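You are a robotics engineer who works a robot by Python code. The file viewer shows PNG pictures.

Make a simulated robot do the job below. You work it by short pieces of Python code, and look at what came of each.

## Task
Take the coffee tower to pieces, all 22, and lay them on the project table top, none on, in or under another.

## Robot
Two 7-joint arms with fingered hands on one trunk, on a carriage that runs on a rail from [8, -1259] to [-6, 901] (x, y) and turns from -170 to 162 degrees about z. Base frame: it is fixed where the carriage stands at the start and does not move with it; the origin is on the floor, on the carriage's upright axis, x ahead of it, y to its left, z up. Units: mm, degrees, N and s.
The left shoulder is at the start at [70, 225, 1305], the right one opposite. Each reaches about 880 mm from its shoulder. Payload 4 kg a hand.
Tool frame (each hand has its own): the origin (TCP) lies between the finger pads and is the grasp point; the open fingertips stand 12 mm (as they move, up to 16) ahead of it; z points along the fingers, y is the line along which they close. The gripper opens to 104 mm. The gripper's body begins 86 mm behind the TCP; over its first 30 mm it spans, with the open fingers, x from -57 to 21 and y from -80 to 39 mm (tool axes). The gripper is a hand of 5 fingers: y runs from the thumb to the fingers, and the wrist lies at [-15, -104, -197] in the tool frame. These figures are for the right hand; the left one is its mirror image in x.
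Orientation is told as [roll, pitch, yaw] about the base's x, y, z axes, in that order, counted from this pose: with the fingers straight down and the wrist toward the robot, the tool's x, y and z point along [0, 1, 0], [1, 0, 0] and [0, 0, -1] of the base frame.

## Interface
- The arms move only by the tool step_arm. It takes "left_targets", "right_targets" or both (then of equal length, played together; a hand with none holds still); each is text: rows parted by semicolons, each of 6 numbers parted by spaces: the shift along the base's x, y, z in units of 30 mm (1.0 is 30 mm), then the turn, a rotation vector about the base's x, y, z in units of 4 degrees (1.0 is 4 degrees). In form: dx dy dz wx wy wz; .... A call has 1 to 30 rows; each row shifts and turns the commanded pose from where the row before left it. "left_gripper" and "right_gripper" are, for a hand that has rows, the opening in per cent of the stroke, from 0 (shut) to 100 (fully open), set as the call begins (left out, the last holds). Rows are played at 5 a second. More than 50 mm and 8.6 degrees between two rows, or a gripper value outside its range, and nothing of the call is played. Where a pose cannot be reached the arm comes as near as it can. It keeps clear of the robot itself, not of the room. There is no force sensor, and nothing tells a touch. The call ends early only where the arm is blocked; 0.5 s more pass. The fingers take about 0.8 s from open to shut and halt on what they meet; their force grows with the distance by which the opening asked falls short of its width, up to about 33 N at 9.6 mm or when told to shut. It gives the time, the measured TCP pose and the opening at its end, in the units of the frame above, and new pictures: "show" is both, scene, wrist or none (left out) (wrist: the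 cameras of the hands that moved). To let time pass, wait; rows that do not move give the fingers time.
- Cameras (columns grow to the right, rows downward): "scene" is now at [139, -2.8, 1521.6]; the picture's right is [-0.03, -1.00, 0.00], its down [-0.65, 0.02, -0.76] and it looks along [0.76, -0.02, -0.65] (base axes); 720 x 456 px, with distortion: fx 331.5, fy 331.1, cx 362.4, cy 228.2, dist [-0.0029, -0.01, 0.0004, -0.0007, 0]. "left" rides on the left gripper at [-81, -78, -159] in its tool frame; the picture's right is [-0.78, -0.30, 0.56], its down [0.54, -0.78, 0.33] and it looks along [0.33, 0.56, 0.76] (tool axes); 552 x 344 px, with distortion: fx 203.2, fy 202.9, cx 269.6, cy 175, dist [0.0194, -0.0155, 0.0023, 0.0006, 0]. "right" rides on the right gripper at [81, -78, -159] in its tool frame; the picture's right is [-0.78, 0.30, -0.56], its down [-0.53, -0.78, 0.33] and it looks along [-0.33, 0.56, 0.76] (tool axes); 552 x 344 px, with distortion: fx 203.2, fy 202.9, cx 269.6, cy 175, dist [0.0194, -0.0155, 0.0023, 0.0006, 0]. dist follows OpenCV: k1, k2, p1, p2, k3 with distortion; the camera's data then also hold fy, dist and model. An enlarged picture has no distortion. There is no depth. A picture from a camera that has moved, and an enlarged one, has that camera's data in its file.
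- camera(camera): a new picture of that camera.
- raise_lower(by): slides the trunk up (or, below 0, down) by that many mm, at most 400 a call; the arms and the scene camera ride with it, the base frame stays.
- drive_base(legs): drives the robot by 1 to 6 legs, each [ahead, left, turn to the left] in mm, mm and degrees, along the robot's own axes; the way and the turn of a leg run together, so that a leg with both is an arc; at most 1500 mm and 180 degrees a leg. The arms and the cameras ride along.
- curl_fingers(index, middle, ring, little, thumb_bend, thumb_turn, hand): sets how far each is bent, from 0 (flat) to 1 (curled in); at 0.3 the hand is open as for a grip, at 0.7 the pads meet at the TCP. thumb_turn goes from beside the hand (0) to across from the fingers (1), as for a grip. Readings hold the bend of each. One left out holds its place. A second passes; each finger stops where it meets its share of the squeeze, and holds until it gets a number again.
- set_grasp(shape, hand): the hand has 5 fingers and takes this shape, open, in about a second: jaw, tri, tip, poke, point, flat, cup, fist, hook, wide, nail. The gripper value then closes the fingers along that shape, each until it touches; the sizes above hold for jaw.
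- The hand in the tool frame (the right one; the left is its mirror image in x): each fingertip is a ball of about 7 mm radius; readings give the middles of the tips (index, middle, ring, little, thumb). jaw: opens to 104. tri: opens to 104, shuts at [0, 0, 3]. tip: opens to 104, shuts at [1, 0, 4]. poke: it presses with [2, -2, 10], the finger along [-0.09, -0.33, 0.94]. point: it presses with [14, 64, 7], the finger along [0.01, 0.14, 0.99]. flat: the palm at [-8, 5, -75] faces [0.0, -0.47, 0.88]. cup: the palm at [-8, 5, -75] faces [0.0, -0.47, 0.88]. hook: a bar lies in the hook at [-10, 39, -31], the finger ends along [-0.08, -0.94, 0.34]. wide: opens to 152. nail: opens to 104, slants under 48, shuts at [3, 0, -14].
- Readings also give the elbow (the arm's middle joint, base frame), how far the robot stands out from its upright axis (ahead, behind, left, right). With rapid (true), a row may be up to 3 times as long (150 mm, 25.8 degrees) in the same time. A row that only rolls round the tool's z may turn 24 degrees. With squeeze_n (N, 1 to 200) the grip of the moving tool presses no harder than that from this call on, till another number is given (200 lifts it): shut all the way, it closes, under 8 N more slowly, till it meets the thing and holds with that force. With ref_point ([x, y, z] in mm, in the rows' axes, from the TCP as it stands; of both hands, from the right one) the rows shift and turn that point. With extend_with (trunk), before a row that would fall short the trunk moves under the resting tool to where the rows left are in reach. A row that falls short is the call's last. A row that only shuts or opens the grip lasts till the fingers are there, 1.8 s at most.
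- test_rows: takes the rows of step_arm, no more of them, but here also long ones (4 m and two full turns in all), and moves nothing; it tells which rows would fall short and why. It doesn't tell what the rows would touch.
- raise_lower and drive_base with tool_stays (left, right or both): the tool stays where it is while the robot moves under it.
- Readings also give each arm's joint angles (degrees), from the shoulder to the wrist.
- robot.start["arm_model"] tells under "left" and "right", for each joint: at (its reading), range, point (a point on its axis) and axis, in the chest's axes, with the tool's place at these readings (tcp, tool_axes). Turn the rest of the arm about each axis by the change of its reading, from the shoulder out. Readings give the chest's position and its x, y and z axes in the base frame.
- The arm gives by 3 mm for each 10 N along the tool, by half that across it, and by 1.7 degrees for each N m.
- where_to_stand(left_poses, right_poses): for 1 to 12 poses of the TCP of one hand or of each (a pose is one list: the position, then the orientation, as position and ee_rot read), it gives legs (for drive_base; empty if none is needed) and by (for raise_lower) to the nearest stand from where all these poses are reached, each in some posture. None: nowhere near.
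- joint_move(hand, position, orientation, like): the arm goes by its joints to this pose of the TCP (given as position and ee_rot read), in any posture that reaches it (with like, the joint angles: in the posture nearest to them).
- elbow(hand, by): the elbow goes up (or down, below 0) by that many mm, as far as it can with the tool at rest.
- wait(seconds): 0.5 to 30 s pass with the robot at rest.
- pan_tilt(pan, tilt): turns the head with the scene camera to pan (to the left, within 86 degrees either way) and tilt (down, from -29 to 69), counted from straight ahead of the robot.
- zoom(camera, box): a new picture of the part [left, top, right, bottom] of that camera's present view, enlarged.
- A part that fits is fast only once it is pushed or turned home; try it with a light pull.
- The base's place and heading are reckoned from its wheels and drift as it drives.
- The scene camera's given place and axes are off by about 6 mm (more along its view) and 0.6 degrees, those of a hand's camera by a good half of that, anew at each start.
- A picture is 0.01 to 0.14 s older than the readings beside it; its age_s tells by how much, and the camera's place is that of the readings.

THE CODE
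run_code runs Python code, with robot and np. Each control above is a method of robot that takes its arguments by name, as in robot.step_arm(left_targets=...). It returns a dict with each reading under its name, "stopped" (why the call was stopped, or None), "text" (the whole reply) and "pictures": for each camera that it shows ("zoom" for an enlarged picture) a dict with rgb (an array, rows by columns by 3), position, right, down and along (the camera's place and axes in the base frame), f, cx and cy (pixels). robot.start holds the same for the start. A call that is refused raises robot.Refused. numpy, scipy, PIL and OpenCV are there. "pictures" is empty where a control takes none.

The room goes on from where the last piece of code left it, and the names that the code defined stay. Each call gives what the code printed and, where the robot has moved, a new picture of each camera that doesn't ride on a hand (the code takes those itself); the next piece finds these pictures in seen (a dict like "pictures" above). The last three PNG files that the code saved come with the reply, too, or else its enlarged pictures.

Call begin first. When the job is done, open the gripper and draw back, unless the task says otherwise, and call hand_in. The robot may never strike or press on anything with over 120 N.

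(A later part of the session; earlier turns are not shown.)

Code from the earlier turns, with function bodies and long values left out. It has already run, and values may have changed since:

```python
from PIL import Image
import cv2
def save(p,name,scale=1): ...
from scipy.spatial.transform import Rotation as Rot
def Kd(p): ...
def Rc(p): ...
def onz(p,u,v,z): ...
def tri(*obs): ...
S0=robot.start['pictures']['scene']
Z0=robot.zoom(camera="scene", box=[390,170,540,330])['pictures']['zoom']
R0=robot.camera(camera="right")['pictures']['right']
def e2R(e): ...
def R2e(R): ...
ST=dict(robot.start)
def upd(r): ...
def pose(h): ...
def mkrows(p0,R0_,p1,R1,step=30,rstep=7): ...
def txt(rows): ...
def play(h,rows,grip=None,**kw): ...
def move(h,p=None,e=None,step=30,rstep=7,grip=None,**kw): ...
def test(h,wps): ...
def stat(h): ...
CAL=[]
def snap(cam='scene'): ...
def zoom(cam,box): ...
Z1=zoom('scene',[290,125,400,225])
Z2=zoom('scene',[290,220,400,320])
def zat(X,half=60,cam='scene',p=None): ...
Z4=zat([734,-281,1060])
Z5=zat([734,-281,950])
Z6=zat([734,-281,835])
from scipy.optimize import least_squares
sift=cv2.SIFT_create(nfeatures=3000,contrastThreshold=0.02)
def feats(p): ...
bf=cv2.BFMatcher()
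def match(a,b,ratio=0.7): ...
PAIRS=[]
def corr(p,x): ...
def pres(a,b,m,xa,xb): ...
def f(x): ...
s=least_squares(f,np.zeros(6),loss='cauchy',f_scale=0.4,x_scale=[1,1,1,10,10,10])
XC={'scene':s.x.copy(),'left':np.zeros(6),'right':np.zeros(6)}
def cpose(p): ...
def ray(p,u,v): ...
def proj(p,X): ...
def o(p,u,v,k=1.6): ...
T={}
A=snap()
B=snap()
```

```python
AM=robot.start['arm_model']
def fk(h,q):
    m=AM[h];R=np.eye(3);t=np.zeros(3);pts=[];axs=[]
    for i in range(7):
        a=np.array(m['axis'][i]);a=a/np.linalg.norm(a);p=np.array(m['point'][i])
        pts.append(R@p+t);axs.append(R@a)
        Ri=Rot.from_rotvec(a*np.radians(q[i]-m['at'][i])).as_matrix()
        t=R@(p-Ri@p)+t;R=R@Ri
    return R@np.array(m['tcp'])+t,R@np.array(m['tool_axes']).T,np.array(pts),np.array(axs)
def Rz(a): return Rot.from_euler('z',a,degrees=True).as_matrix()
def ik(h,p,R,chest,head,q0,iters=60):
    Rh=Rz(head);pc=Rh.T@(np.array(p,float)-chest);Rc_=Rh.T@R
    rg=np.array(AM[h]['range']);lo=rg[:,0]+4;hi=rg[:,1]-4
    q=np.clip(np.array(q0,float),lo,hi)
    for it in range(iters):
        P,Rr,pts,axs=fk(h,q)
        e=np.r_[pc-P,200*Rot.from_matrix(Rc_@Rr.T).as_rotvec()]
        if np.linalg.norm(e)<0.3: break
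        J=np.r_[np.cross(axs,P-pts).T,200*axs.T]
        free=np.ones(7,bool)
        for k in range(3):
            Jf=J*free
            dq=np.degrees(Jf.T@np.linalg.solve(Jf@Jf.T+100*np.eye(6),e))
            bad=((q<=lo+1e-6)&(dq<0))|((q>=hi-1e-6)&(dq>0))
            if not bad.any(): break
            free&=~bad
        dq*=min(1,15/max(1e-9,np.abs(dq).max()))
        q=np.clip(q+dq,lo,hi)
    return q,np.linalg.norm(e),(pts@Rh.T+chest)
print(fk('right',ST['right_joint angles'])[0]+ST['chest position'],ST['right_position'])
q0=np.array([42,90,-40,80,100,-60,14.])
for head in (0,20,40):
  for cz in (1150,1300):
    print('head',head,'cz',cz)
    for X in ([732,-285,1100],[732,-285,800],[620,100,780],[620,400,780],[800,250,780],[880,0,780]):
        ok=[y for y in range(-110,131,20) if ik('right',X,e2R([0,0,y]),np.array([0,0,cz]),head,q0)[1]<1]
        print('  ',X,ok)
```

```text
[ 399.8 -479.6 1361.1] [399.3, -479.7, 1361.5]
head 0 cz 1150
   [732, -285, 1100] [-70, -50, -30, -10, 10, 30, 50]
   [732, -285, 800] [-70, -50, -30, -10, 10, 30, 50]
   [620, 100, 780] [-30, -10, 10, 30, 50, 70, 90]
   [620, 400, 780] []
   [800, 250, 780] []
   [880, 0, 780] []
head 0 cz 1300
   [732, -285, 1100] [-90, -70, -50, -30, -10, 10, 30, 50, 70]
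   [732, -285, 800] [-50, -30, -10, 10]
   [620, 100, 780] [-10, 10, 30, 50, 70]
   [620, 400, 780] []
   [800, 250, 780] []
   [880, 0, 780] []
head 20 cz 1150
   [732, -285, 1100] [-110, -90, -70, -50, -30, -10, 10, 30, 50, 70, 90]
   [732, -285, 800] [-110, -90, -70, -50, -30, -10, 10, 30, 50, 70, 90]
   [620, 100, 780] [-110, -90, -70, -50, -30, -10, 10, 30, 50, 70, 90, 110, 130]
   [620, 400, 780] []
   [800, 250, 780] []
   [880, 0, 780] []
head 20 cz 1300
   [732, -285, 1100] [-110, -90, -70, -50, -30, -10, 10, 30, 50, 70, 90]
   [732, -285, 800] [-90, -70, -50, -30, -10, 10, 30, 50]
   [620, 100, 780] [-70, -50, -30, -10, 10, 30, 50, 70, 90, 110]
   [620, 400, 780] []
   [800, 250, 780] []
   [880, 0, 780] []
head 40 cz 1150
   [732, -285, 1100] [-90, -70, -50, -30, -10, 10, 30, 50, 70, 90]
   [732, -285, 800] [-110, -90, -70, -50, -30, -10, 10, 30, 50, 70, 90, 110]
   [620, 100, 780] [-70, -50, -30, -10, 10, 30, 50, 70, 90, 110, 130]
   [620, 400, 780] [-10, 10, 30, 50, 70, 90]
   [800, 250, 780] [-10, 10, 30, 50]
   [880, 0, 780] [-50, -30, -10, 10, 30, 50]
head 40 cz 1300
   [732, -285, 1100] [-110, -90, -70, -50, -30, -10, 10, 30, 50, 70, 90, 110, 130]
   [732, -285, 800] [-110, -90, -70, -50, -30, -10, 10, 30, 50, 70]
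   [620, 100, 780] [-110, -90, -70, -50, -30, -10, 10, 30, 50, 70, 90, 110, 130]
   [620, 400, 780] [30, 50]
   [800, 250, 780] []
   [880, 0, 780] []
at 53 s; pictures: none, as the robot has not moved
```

```python
r=upd(robot.drive_base(legs=[[0,0,40]])); print(r['text'])
r=move('right',[560,-330,1250],[0,0,20]); stat('right')
upd(robot.pan_tilt(pan=-55,tilt=35)); upd(robot.wait(seconds=0.5))
```

```text
time_s: 55.5
left_position: [10.4, 599.6, 1359.8]
left_ee_rot: [0.0, 0.1, 40.8]
left_finger_gap: 104.0
left_shape: jaw
left_bend: [0.3, 0.3, 0.3, 0.3, 0.3, 0.97]
left_fingertips: [[-6.4, 57.6, 2.8], [11.0, 59.3, 3.8], [27.9, 59.8, -0.7], [42.8, 56.6, -18.7], [-0.1, -59.3, 1.8]]
left_joint angles: [130.2, 84.0, -77.8, 105.4, 94.5, -104.9, 22.0]
left_elbow: [-280.8, 498.7, 1313.7]
right_position: [615.5, -103.9, 1360.5]
right_ee_rot: [0.0, -0.1, 40.6]
right_finger_gap: 103.5
right_shape: jaw
right_bend: [0.3, 0.3, 0.3, 0.3, 0.3, 0.97]
right_fingertips: [[6.7, 57.9, 2.8], [-11.7, 58.8, 4.4], [-27.9, 59.1, 0.0], [-43.1, 56.8, -19.0], [-0.7, -59.1, 1.5]]
right_joint angles: [30.7, 117.4, -1.5, 100.9, 115.7, -77.5, 9.2]
right_elbow: [347.3, -394.6, 1417.8]
trunk travel left (down, up): [-769.0, 171.0]
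robot x, y, heading: [0.2, -1.9, 40.6]
stands out: [820.0, 1052.0, 937.0, 1211.0]
chest position: [0.9, 0.1, 1274.3]
chest axes: [[0.759, 0.6511, 0.0], [-0.6511, 0.759, -0.0002], [-0.0001, 0.0002, 1.0]]
head pan, tilt: [-0.1, 45.1]
right [558.1, -332.0, 1249.4] [-0.1, 0.0, 20.2] gap 103.5 q [80.0, 137.6, -57.2, 110.9, 107.5, -74.2, -1.0] elb [177.7, -461.0, 1326.0] chest [1.2, -0.3, 1274.0] t 57.8
at 60 s; pictures: scene
```

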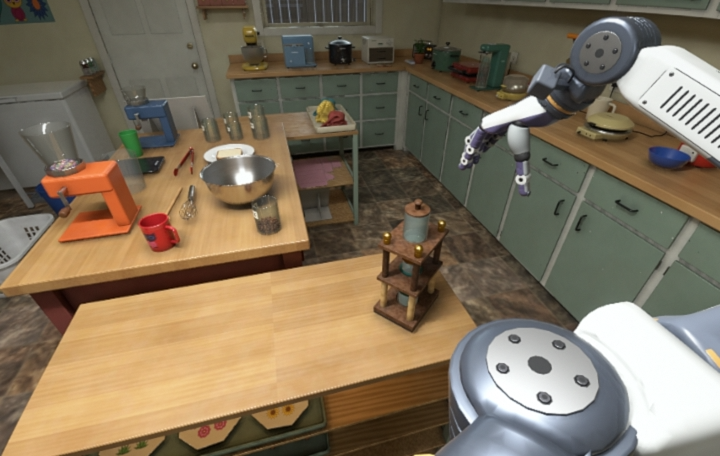

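```python
from PIL import ImageDraw
def tips(h='right',st=None):
    st=st or ST
    p=np.array(st[h+'_position']);R=e2R(st[h+'_ee_rot']); return p+np.array(st[h+'_fingertips'])@R.T
def draw(p,name,pts=(),lines=(),k=1.5,balls=()):
    im=Image.fromarray(p['rgb'].astype(np.uint8)); im=im.resize((int(im.width*k),int(im.height*k)),Image.LANCZOS)
    d=ImageDraw.Draw(im)
    P=lambda X:(proj(p,X)+0.5)*k-0.5
    for X in pts:
        u,v=P(X)[0]; d.line([u-5,v,u+5,v],fill=(255,0,0)); d.line([u,v-5,u,v+5],fill=(255,0,0))
    for L in lines:
        uv=P(L); d.line([tuple(x) for x in uv],fill=(0,255,255))
    o_,R=cpose(p)
    for X in balls:
        u,v=P(X)[0]; r=7*p['f']*k/((np.array(X)-o_)@R[2]); d.ellipse([u-r,v-r,u+r,v+r],outline=(0,255,0))
    if name: im.save(name)
    return im
def hold(h,n=1,grip=None,**kw): return play(h,[np.zeros(6)]*n,grip,**kw)
move('right',[600,-170,1200],[0,0,70]); 
ims=[]
for sh in ['tip','tri','nail']:
    upd(robot.set_grasp(shape=sh,hand='right'))
    for g in (100,40,15):
        hold('right',1,grip=g); print(sh,g,ST['right_finger_gap'],ST['right_fingertips'])
    z=zat(pose('right')[0]+[0,0,30],half=75); draw(z,sh+'.png',balls=tips())
```

```text
tip 100 97.5 [[0.2, 58.3, 2.6], [-9.8, -3.6, -46.7], [-25.3, -7.3, -54.7], [-37.4, -8.4, -60.9], [-0.1, -58.9, 1.9]]
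tip 40 39.3 [[-0.4, 27.7, 4.3], [-9.8, -3.6, -46.7], [-25.3, -7.3, -54.7], [-36.0, -8.7, -62.3], [0.8, -28.0, 3.3]]
tip 15 16.1 [[0.9, 12.9, 3.1], [-9.8, -3.6, -46.7], [-24.9, -8.1, -55.8], [-36.0, -8.7, -62.3], [0.4, -14.4, 1.7]]
tri 100 97.3 [[8.3, 56.3, 3.7], [-8.6, 59.4, 5.3], [-24.9, -8.1, -55.8], [-36.0, -8.7, -62.3], [0.3, -59.0, 1.8]]
tri 40 39.9 [[9.3, 27.8, 4.3], [-9.3, 28.5, 4.5], [-24.9, -8.1, -55.8], [-36.0, -8.7, -62.3], [-0.4, -29.3, 3.3]]
tri 15 13.6 [[7.6, 14.5, 3.7], [-8.6, 14.9, 5.3], [-25.4, -8.4, -55.1], [-37.4, -8.6, -62.0], [-0.3, -14.9, 2.8]]
nail 100 102.1 [[-0.2, 57.5, 3.2], [-9.3, -4.1, -47.8], [-26.5, -6.9, -55.3], [-37.4, -8.6, -62.0], [-0.1, -60.4, 1.2]]
nail 40 41.5 [[1.4, 27.1, -13.7], [-9.3, -4.1, -47.8], [-25.3, -6.9, -56.4], [-35.9, -8.7, -61.8], [0.4, -28.3, -14.6]]
nail 15 15.8 [[3.0, 14.4, -14.0], [-9.3, -4.1, -47.8], [-24.6, -6.5, -55.1], [-36.0, -8.7, -62.0], [2.8, -16.4, -14.4]]
at 75 s; pictures: scene, tip.png, tri.png, nail.png
```

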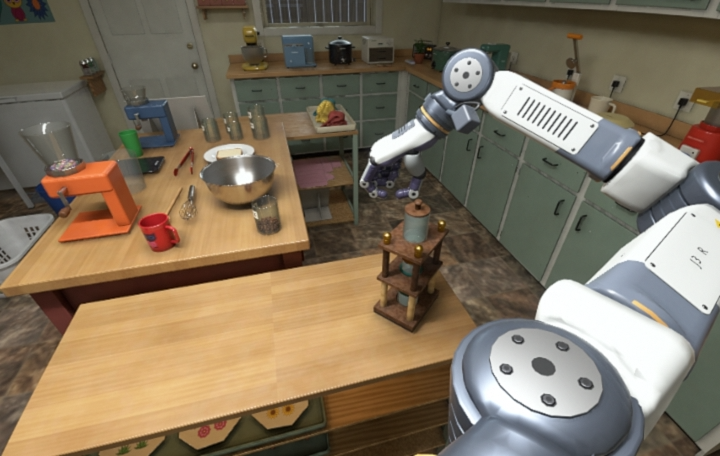

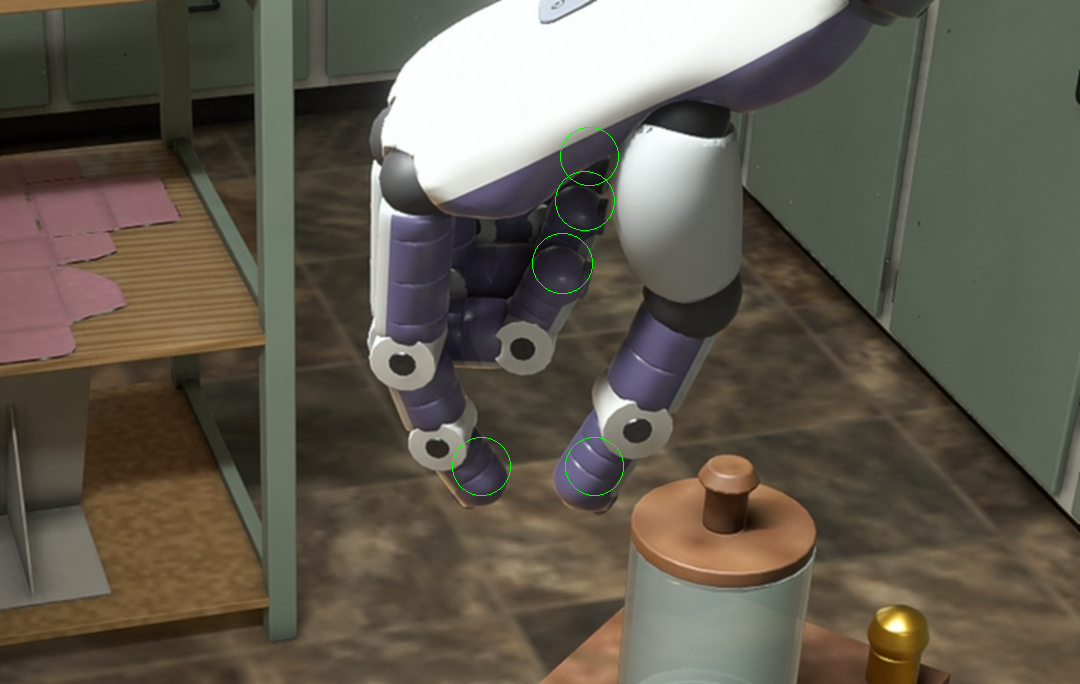

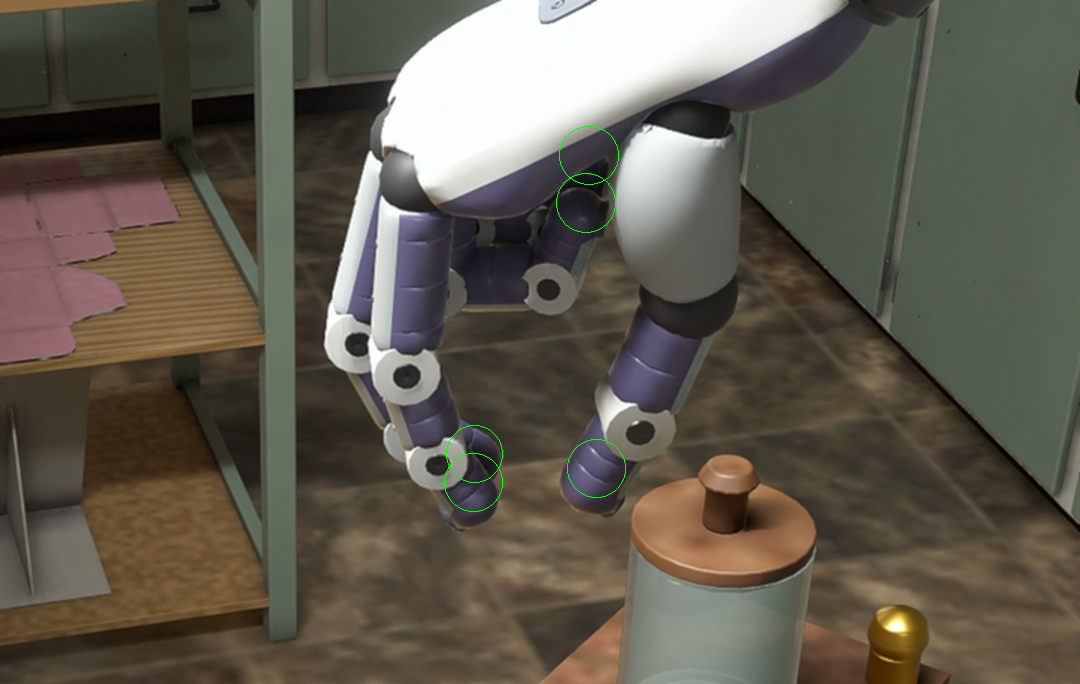

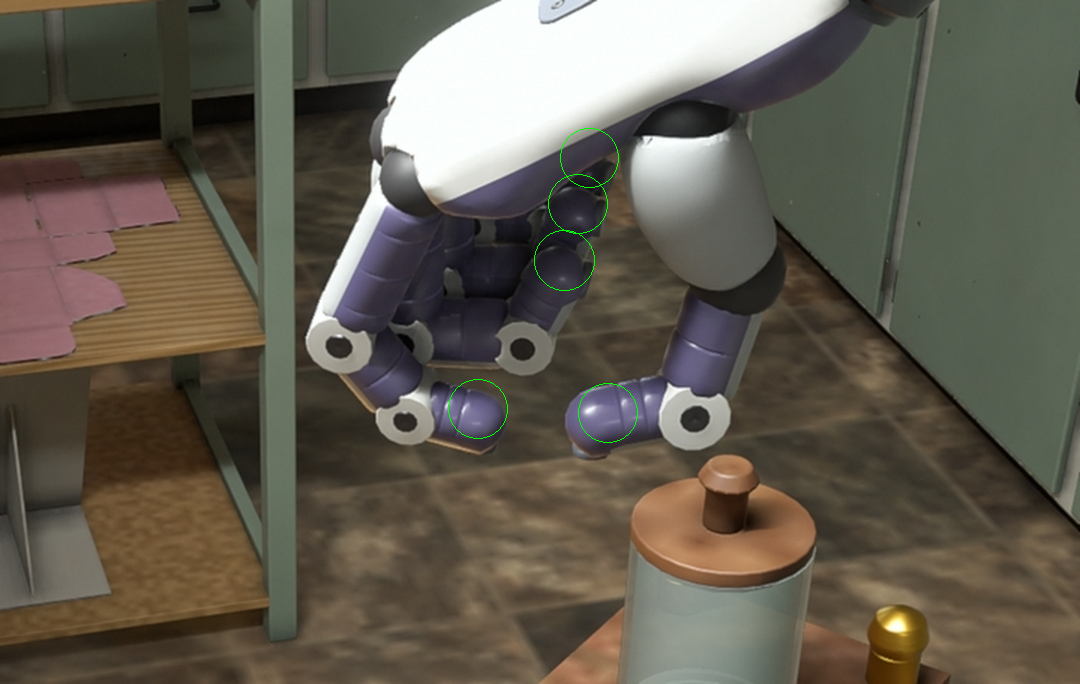

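```python
upd(robot.set_grasp(shape='tip',hand='right'))
TC=np.array([731.7,-285.0]);TA=40.1
def tw(u,v,z):
    a=np.radians(TA); return np.array([TC[0]+u*np.cos(a)+v*np.sin(a),TC[1]+u*np.sin(a)-v*np.cos(a),z])
def rect(z,a=57.4,b=78.5): return [tw(-a,-b,z),tw(a,-b,z),tw(a,b,z),tw(-a,b,z),tw(-a,-b,z)]
def circ(c,r,n=36): return [np.array(c)+[r*np.cos(t),r*np.sin(t),0] for t in np.linspace(0,2*np.pi,n+1)]
def model(): return [rect(1004),rect(895.6),rect(783,61,82)]
move('right',[690,-260,1200],[0,0,40],grip=100); hold('right')
ZS=zat(tw(0,0,950),half=100); draw(ZS,'a.png',lines=model(),pts=[tw(0,0,1107)])
H1=zat(tw(0,0,1000),half=100,cam='right'); draw(H1,'b.png',lines=model(),pts=[tw(0,0,1107)],k=2)
move('right',[730,-330,1200],[0,0,-40]); hold('right'); stat('right')
H2=zat(tw(0,0,1000),half=100,cam='right'); draw(H2,'c.png',lines=model(),pts=[tw(0,0,1107)],k=2)
```

```text
right [732.8, -329.2, 1199.5] [-0.2, 0.0, -39.9] gap 97.7 q [60.1, 106.4, -48.3, 92.9, 64.1, -88.9, 67.5] elb [364.2, -419.9, 1325.1] chest [1.1, 1.4, 1273.5] t 82.4
at 82 s; pictures: scene, a.png, b.png, c.png
```

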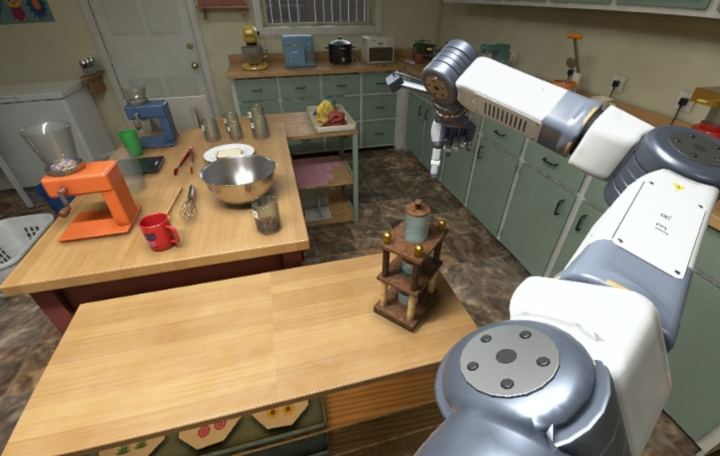

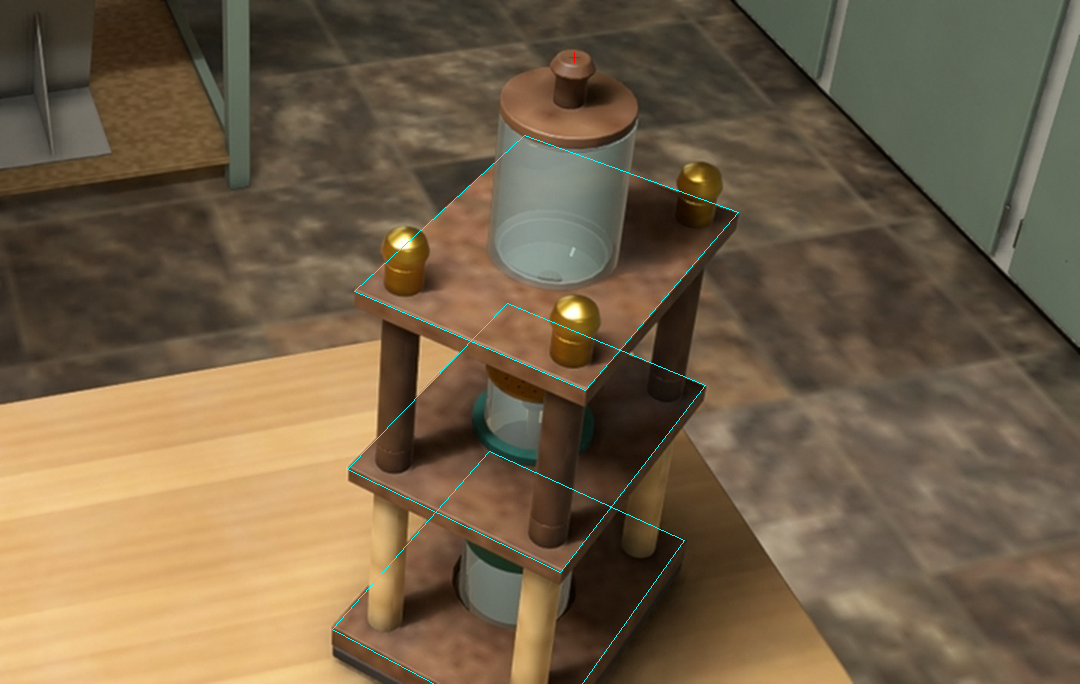

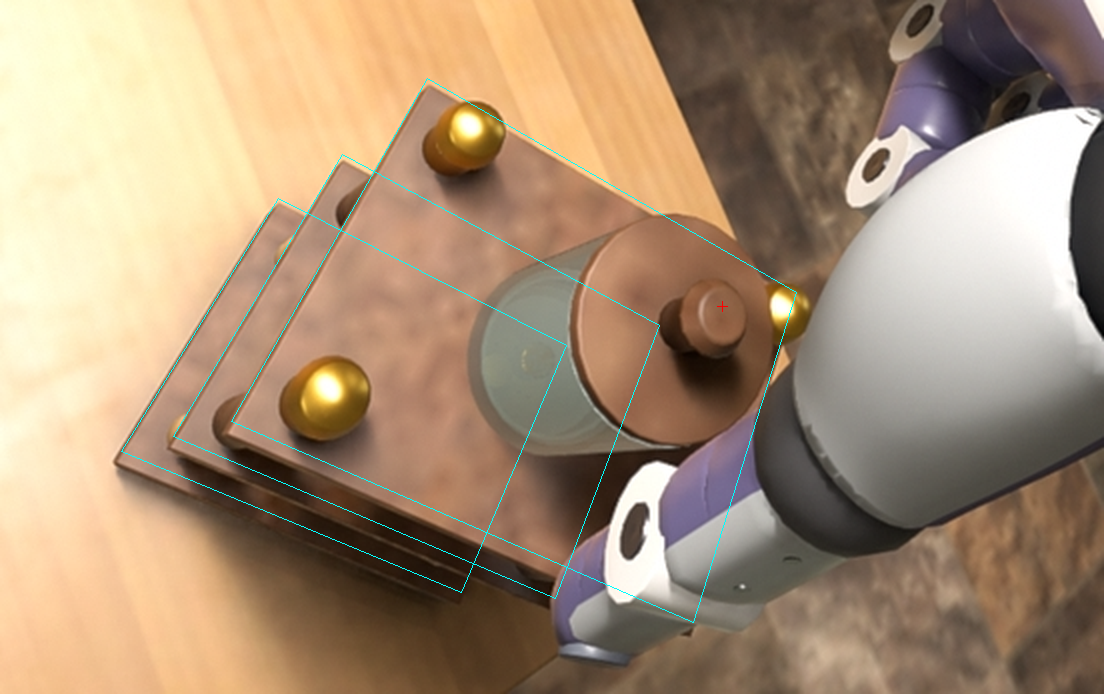

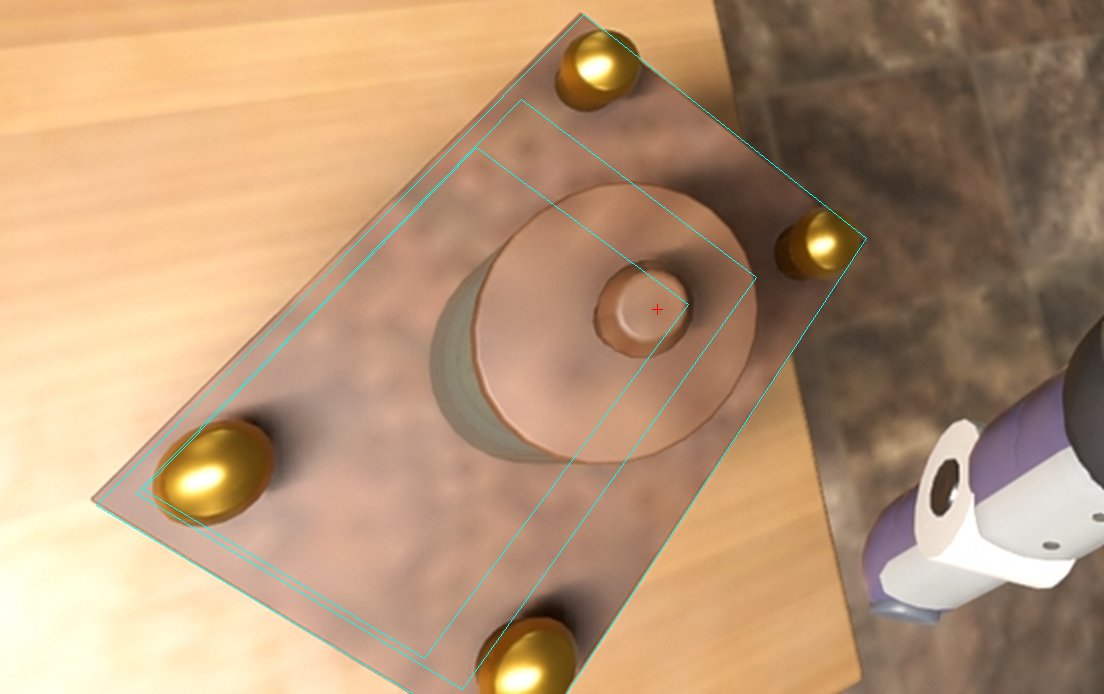

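```python
corn=[c for L in model() for c in L[:4]]
obsH=[(H1,[(427,85),(226,432),(342,160),(168,447),(277,204),(115,462)]),(H2,[(92,498),(581,13),(866,238)])]
OB=[]
for p,L in obsH:
    for u,v in L:
        uv=np.array(o(p,u,v,2)[1:]); pr=proj(p,corn); i=np.argmin(np.linalg.norm(pr-uv,axis=1)); OB.append((p,corn[i],uv))
kn=[o(H1,714,312,2),o(H2,649,306,2),o(ZS,572,59,1.5)]
def f(x):
    XC['right']=x[:6]
    r=[(proj(p,X)[0]-uv) for p,X,uv in OB]+[proj(p,x[6:9])[0]-[u,v] for p,u,v in kn]
    return np.r_[np.concatenate(r),x[:3]/0.4,x[3:6]/3.5,(x[8]-1107)/1]
s=least_squares(f,np.r_[np.zeros(6),731,-284,1107]); print(s.x.round(2).tolist()); print(f(s.x))
```

```text
[-0.87, 0.05, 0.23, 1.21, 3.46, -1.6, 731.84, -284.79, 1105.81]
[-0.4 -0.7  0.1 -4.2 -0.6  0.4  0.4 -2.6  0.   1.   0.9 -1.5 -1.3  2.7  1.2  2.4 -1.4  3.1  0.9 -1.5  0.4  0.6  1.1  0.3 -2.2  0.1  0.6  0.3  1.  -0.5 -1.2]
at 82 s; pictures: none, as the robot has not moved
```

```python
XC['right']=np.zeros(6)
move('right',[720,-200,1190],[0,0,100]); hold('right'); stat('right')
H3=zat(tw(0,0,950),half=100,cam='right'); draw(H3,'a.png',lines=model(),pts=[tw(0,0,1106)],k=2)
move('right',[680,-200,1170],[0,0,10]); hold('right'); stat('right')
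H4=zat(tw(0,0,950),half=100,cam='right'); draw(H4,'b.png',lines=model(),pts=[tw(0,0,1106)],k=2)
```

```text
right [720.0, -200.2, 1189.8] [0.0, 0.1, 99.6] gap 97.7 q [77.1, 84.7, -51.4, 60.4, 113.8, -105.0, -74.0] elb [455.4, -348.9, 1272.7] chest [0.3, -0.4, 1273.9] t 89.1
right [680.6, -199.7, 1171.8] [0.4, -0.2, 10.4] gap 97.7 q [64.8, 112.9, -56.7, 111.2, 81.8, -64.4, 36.0] elb [330.1, -433.3, 1333.3] chest [0.7, -0.1, 1273.9] t 93.0
at 93 s; pictures: scene, a.png, b.png
```

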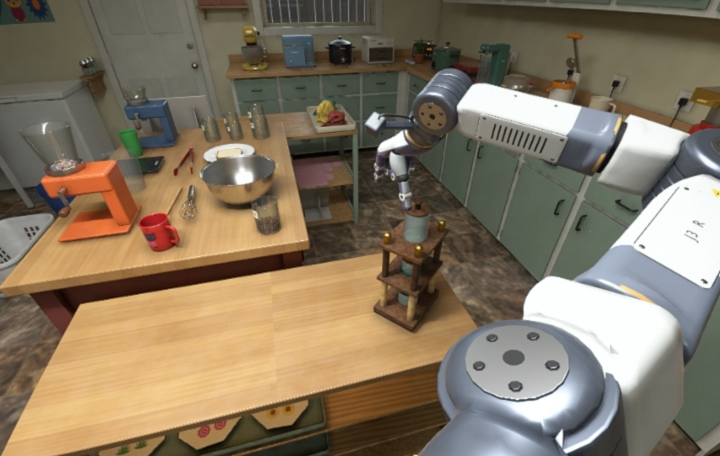

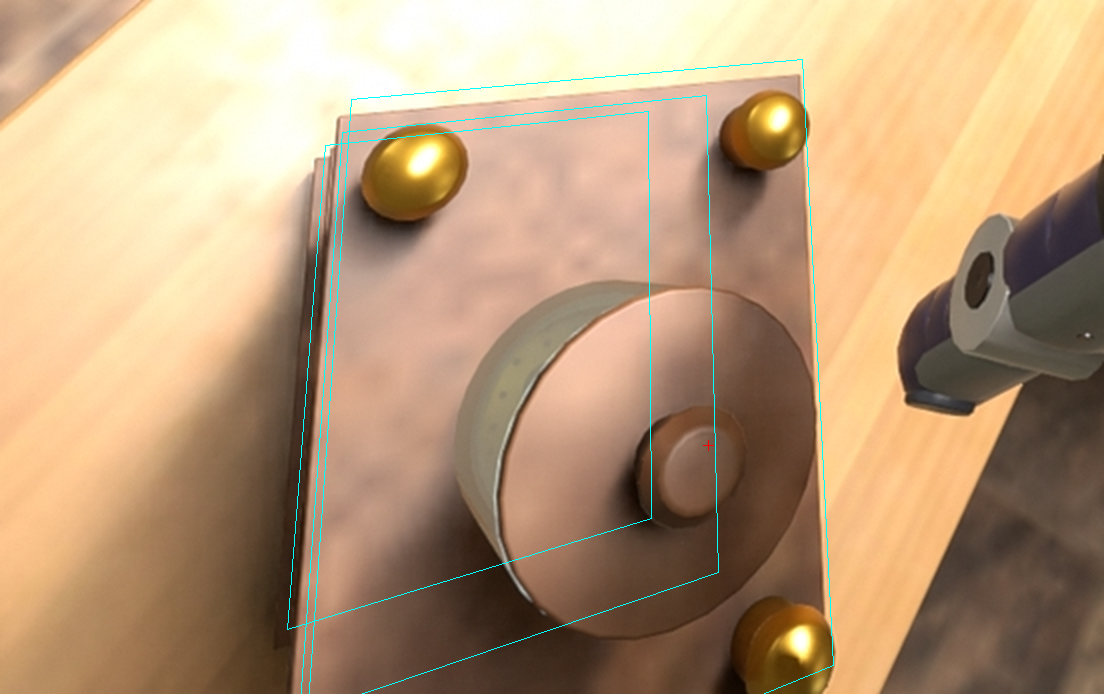

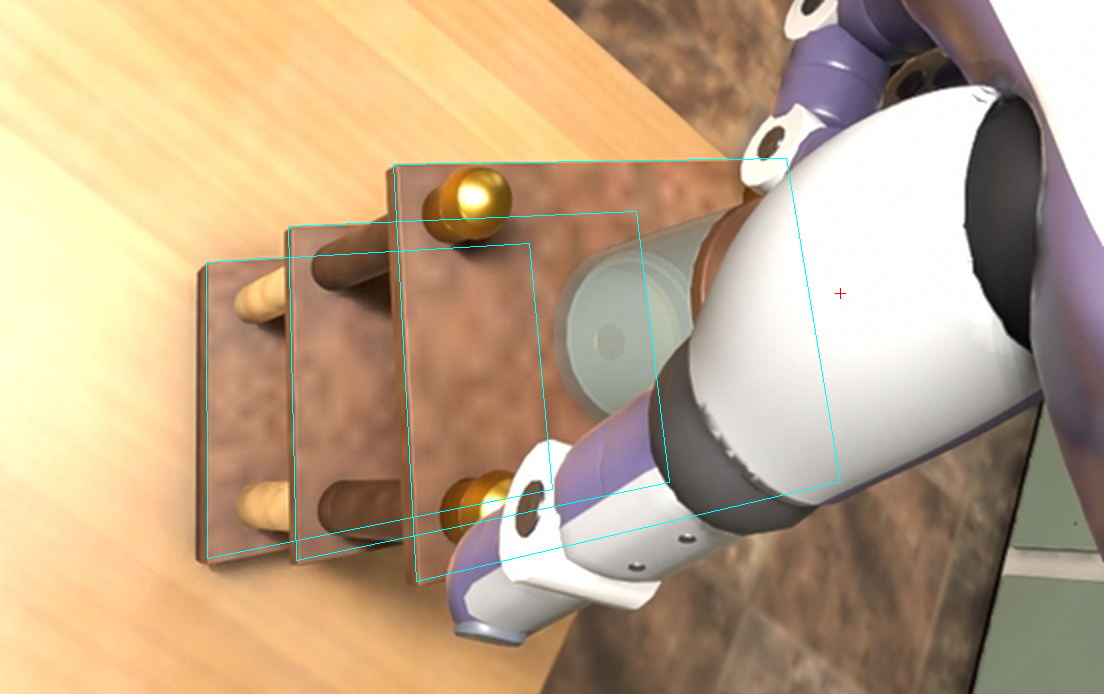

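```python
obsH=[(H1,2,[(427,85),(226,432),(342,160),(168,447),(277,204),(115,462)]),(H2,2,[(92,498),(581,13),(866,238)]),
      (H3,2,[(339,117),(800,75),(318,159)]),(H4,2,[(393,165),(417,583),(288,227),(296,564),(205,264),(207,563)]),
      (ZS,1.5,[(355,291),(586,390),(738,212),(348,468),(561,572),(705,385),(333,628)])]
OB=[]
for p,k,L in obsH:
    for u,v in L:
        uv=np.array(o(p,u,v,k)[1:]); pr=proj(p,corn); dd=np.linalg.norm(pr-uv,axis=1); i=np.argmin(dd)
        if p is H3 and (u,v)==(339,117): i=0
        if p is H3 and (u,v)==(318,159): i=8
        OB.append((p,i,uv))
print([i for p,i,uv in OB])
kn=[o(H1,714,312,2),o(H2,649,306,2),o(H3,699,472,2),o(ZS,572,59,1.5)]
def f(x):
    global TC,TA
    XC['right']=x[:6];TC=x[9:11];TA=x[11];dz=x[12]
    cs=[c for L in [rect(1004+dz,*x[13:15]),rect(895.6+dz,*x[13:15]),rect(783+dz,*x[15:17])] for c in L[:4]]
    r=[(proj(p,cs[i])[0]-uv) for p,i,uv in OB]+[proj(p,x[6:9])[0]-[u,v] for p,u,v in kn]
    return np.r_[np.concatenate(r),x[:3]/0.4,x[3:6]/3.5,(x[8]-1107-dz)/1,dz/2]
s=least_squares(f,np.r_[np.zeros(6),731,-284,1107,731.7,-285,40.1,0,57.4,78.5,61,82]); print(s.x.round(2).tolist()); print(f(s.x))
```

```text
[np.int64(1), np.int64(0), np.int64(5), np.int64(4), np.int64(9), np.int64(8), np.int64(1), np.int64(2), np.int64(3), 0, np.int64(1), 8, np.int64(1), np.int64(0), np.int64(5), np.int64(4), np.int64(9), np.int64(8), np.int64(1), np.int64(0), np.int64(3), np.int64(5), np.int64(4), np.int64(7), np.int64(9)]
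[-0.04, -0.16, -0.26, 1.41, -0.42, 1.37, 733.86, -286.49, 1104.21, 733.89, -286.98, 39.75, -1.96, 57.91, 78.7, 61.7, 82.75]
[ 0.3  0.3  1.6 -0.3  0.1  0.3  1.9 -0.7  0.4 -0.3  1.7 -0.9 -1.3  1.3 -0.7 -0.5 -1.4  0.   0.6  0.5 -1.   0.1 -0.7 -0.2 -0.2  0.2 -1.1  0.5 -0.2  0.6 -0.4
  0.3 -0.   0.1 -1.2  0.2  0.3 -0.4  0.6  0.2  2.   0.7  0.6 -0.5  0.7 -0.2  2.2  0.5 -0.3 -0.4  2.3  1.  -0.6 -0.3  0.2 -1.7  2.1  0.5 -0.1 -0.4 -0.7  0.4
 -0.1  0.4 -0.8 -1. ]
at 93 s; pictures: none, as the robot has not moved
```

```python
def model(): return [rect(1002,57.9,78.7),rect(893.6,57.9,78.7),rect(781,61.7,82.7)]
def onvert(p,u,v,xy):
    o_,w=ray(p,u,v); t=(np.array(xy[:2])-o_[:2])@w[:2]/(w[:2]@w[:2]); return o_+w*t
print('table z (old frame)',onvert(*o(Z2,651,698),[636.4-1,-263]),onvert(*o(Z2,650,629),[636.4-1,-263]),onvert(*o(Z2,650,668),[636.4-1,-263]))
move('right',[680,-200,1200],[0,0,30])
upd(robot.raise_lower(by=-120,tool_stays='right')); stat('right')
upd(robot.wait(seconds=0.5)); stat('right')
for d in ([30,0,0],[0,-30,0],[0,0,-20],[-30,0,0],[0,30,0],[0,0,20]):
    play('right',[np.r_[np.array(d)/30,0,0,0]]); a=ST['right_position'],ST['right_ee_rot']; hold('right',2); print(d,a,ST['right_position'],ST['right_ee_rot'],ST['chest position'])
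```

```text
table z (old frame) [ 635.1 -263.6  757.1] [ 635.2 -263.5  781.4] [ 635.2 -263.4  767.7]
right [679.5, -200.8, 1199.7] [-0.1, 0.0, 29.8] gap 97.7 q [64.7, 99.0, -24.6, 92.5, 91.6, -93.4, 6.9] elb [394.2, -405.5, 1192.1] chest [0.1, 0.3, 1151.5] t 98.5
right [679.5, -200.6, 1199.4] [-0.1, 0.0, 29.8] gap 97.7 q [64.8, 99.1, -24.7, 92.5, 91.6, -93.3, 6.9] elb [393.4, -403.6, 1190.8] chest [0.3, 0.4, 1151.5] t 99.1
[30, 0, 0] ([709.0, -199.4, 1199.4], [-0.1, 0.0, 29.8]) [708.9, -199.4, 1199.8] [-0.1, 0.0, 29.8] [0.2, 0.3, 1151.5]
[0, -30, 0] ([706.8, -230.4, 1200.2], [-0.1, 0.0, 29.8]) [706.7, -228.9, 1200.8] [-0.1, 0.0, 29.8] [0.4, 0.4, 1151.5]
[0, 0, -20] ([707.7, -228.6, 1179.4], [-0.1, 0.0, 29.8]) [707.5, -228.9, 1179.5] [-0.1, 0.0, 29.8] [0.4, 0.5, 1151.5]
[-30, 0, 0] ([677.0, -230.3, 1179.1], [-0.1, 0.0, 29.8]) [678.3, -228.7, 1179.4] [-0.1, 0.0, 29.8] [0.3, 0.1, 1156.8]
[0, 30, 0] ([677.5, -198.9, 1179.5], [-0.1, 0.0, 29.8]) [677.7, -198.9, 1179.5] [-0.1, 0.0, 29.8] [0.7, 0.5, 1156.4]
[0, 0, 20] ([676.8, -198.9, 1201.0], [-0.1, -0.1, 29.8]) [676.7, -198.9, 1200.8] [-0.1, 0.0, 29.8] [-0.2, 0.2, 1157.3]
at 111 s; pictures: scene
```

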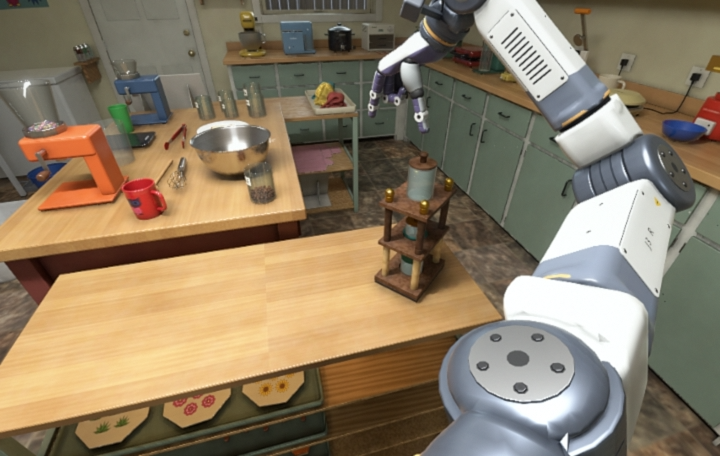

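```python
def goto(p,e,h='right',tol=1.2,step=30,rstep=7,grip=None,n=2,**kw):
    r=move(h,p,e,step=step,rstep=rstep,grip=grip,**kw)
    for i in range(n):
        if r.get('stopped'): break
        p0,R0_=pose(h);R1=np.array(e) if np.shape(e)==(3,3) else e2R(e)
        if np.linalg.norm(p0-p)<tol and np.degrees(Rot.from_matrix(R1@R0_.T).magnitude())<0.5: break
        r=move(h,p,e)
    return r
def rel(d,h='right',step=10,grip=None,**kw):
    d=np.array(d,float);n=max(1,int(np.ceil(np.linalg.norm(d)/step-1e-6)))
    return play(h,[np.r_[d/n/30,0,0,0]]*n,grip,**kw)
def look(X=None,hs=45,hh=60,name='v',lines=(),pts=(),balls=False):
    X=pose('right')[0] if X is None else X
    a=zat(X,half=max(hs,60));b=zat(X,half=hh,cam='right')
    bl=tips()[[0,4]] if balls else ()
    draw(a,name+'_s.png',lines=lines,pts=pts,k=1.4,balls=bl);draw(b,name+'_h.png',lines=lines,pts=pts,k=1.8,balls=bl)
    return a,b
ZT=755
goto([734,-286.7,1150],[0,0,40],grip=45)
goto([734,-286.7,1110],[0,0,40],step=12); stat('right')
a,b=look(pts=[[733.9,-286.5,1104.2],pose('right')[0]],balls=True)
```

```text
right [734.7, -286.4, 1109.5] [0.3, 0.2, 40.2] gap 44.0 q [68.5, 104.8, -49.3, 76.2, 106.3, -77.2, -24.9] elb [366.0, -417.4, 1195.4] chest [0.5, 1.1, 1157.2] t 117.8
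at 118 s; pictures: scene, v_s.png, v_h.png
```

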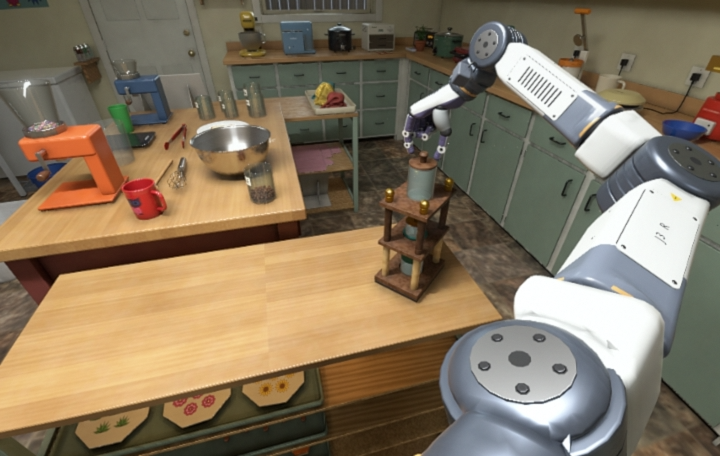

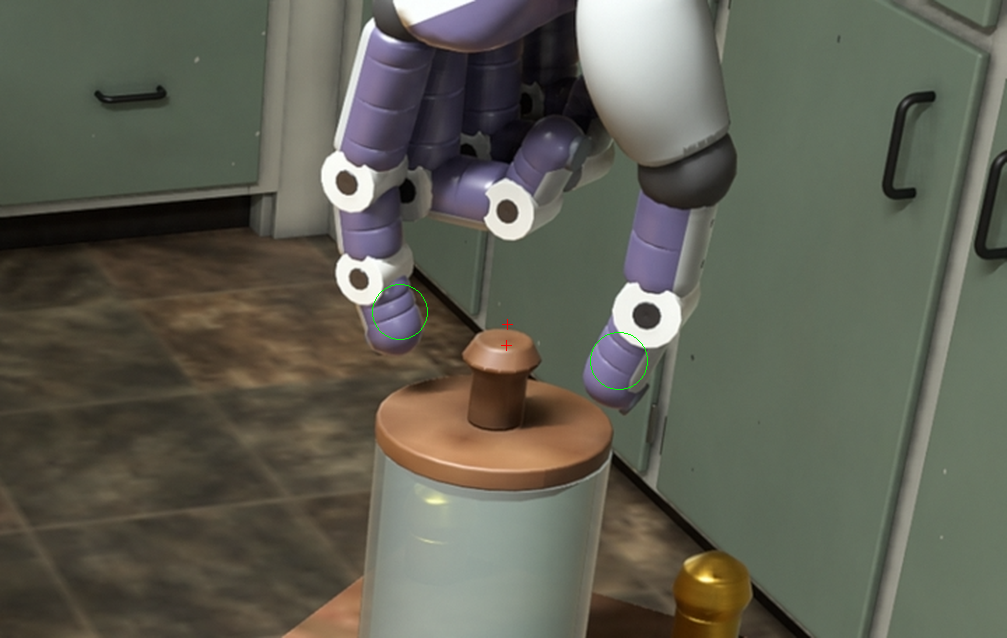

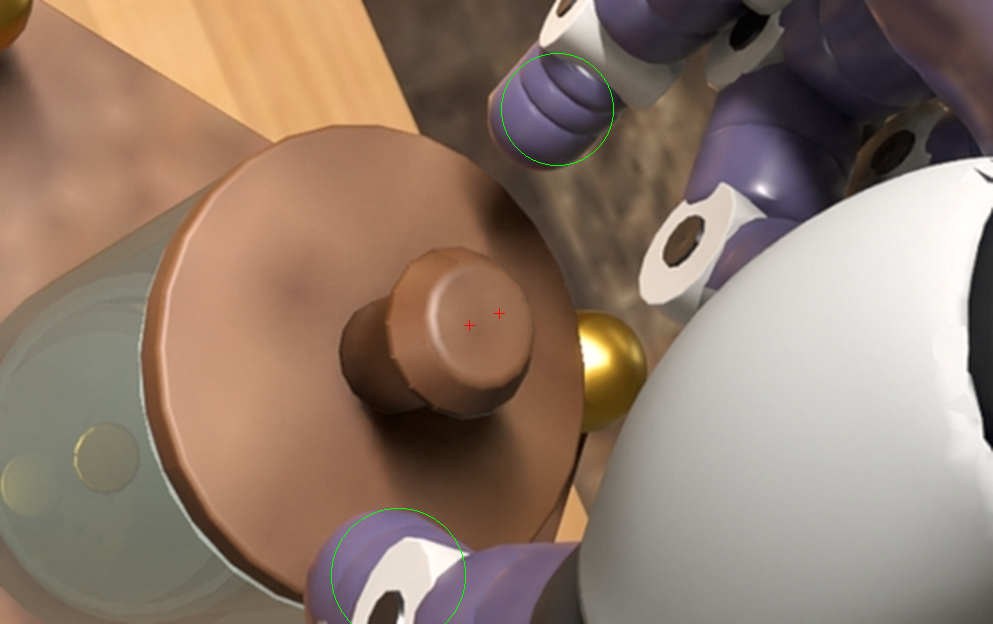

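```python
goto([734,-286.9,1098],[0,0,40],step=6); stat('right')
hold('right',1,grip=0,squeeze_n=10); hold('right',2); stat('right'); print(ST['right_fingertips'])
rel([0,0,15],step=3); stat('right')
a,b=look()
```

```text
right [734.0, -287.6, 1097.5] [-0.2, -0.1, 40.2] gap 47.5 q [68.8, 106.0, -52.8, 77.3, 107.8, -74.0, -25.9] elb [363.1, -419.7, 1193.2] chest [0.1, 1.0, 1157.3] t 120.0
right [734.0, -287.6, 1098.0] [-0.3, -0.3, 40.2] gap 36.4 q [68.9, 106.0, -52.7, 77.3, 107.9, -73.9, -25.9] elb [363.7, -419.9, 1193.8] chest [-0.0, 1.2, 1157.2] t 121.7
[[0.1, 26.7, 4.1], [-9.1, -4.6, -55.1], [-24.7, -6.9, -63.1], [-36.6, -6.2, -68.5], [-0.5, -27.9, 3.3]]
right [733.6, -288.5, 1111.4] [-0.3, -0.1, 40.1] gap 37.0 q [68.5, 104.9, -49.2, 76.0, 106.3, -77.0, -25.4] elb [368.7, -420.1, 1200.3] chest [0.4, 0.9, 1157.2] t 123.2
at 123 s; pictures: scene, v_s.png, v_h.png
```

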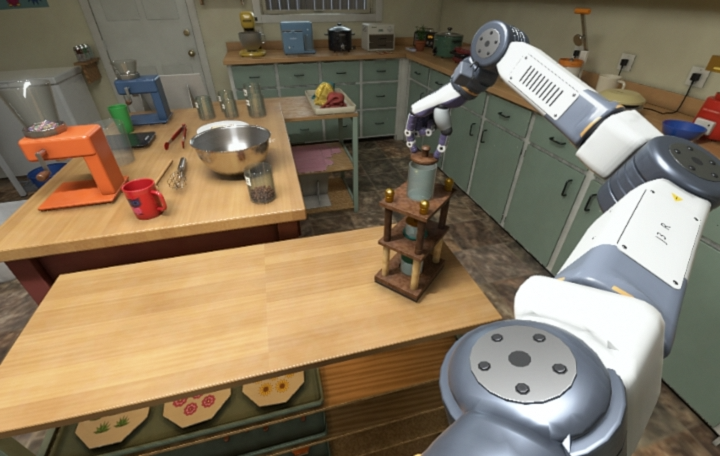

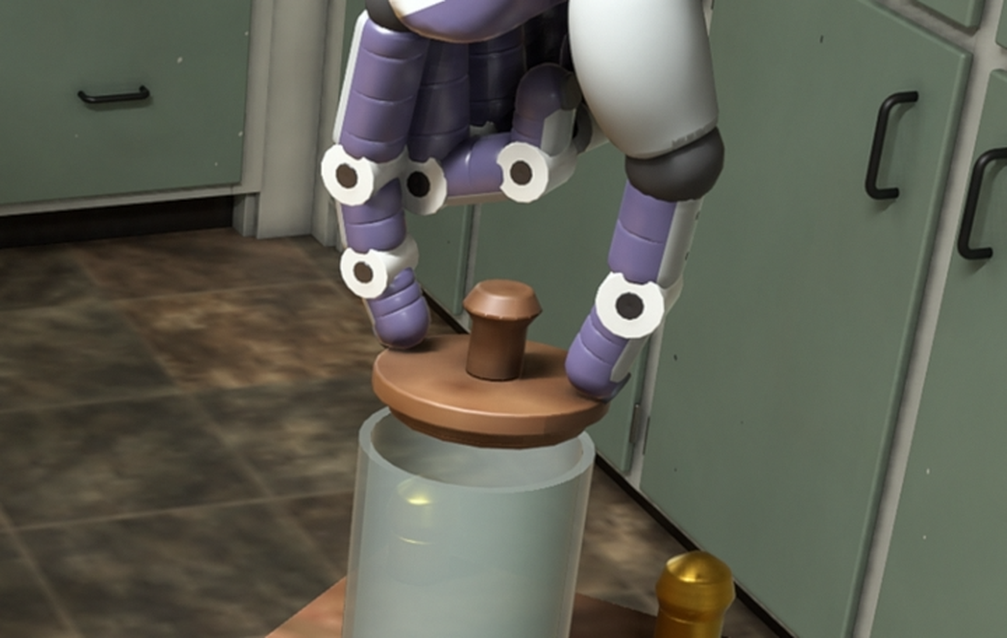

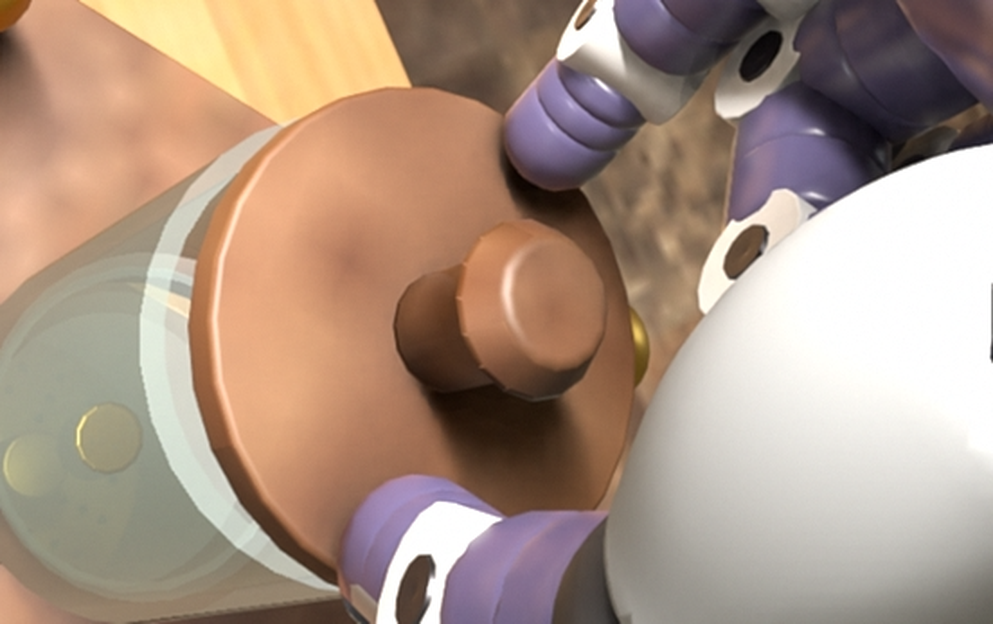

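```python
move('right',[734,-287.4,1098.5],[0,0,40],step=3); stat('right')
hold('right',1,grip=52); rel([0,0,6],step=6)
hold('right',1,grip=30); goto([734,-287,1101.5],[0,0,40],step=6); stat('right')
a,b=look()
```

```text
right [734.8, -287.2, 1098.6] [-0.2, 0.0, 39.7] gap 37.0 q [68.6, 105.9, -52.1, 77.4, 107.4, -74.3, -25.1] elb [363.6, -423.2, 1195.2] chest [0.5, 0.9, 1157.2] t 124.5
right [733.3, -286.6, 1102.5] [-0.4, -0.1, 39.8] gap 28.3 q [68.5, 105.8, -51.4, 77.3, 107.2, -74.8, -25.0] elb [365.0, -420.4, 1198.5] chest [0.3, 0.9, 1157.2] t 129.7
at 130 s; pictures: scene, v_s.png, v_h.png
```

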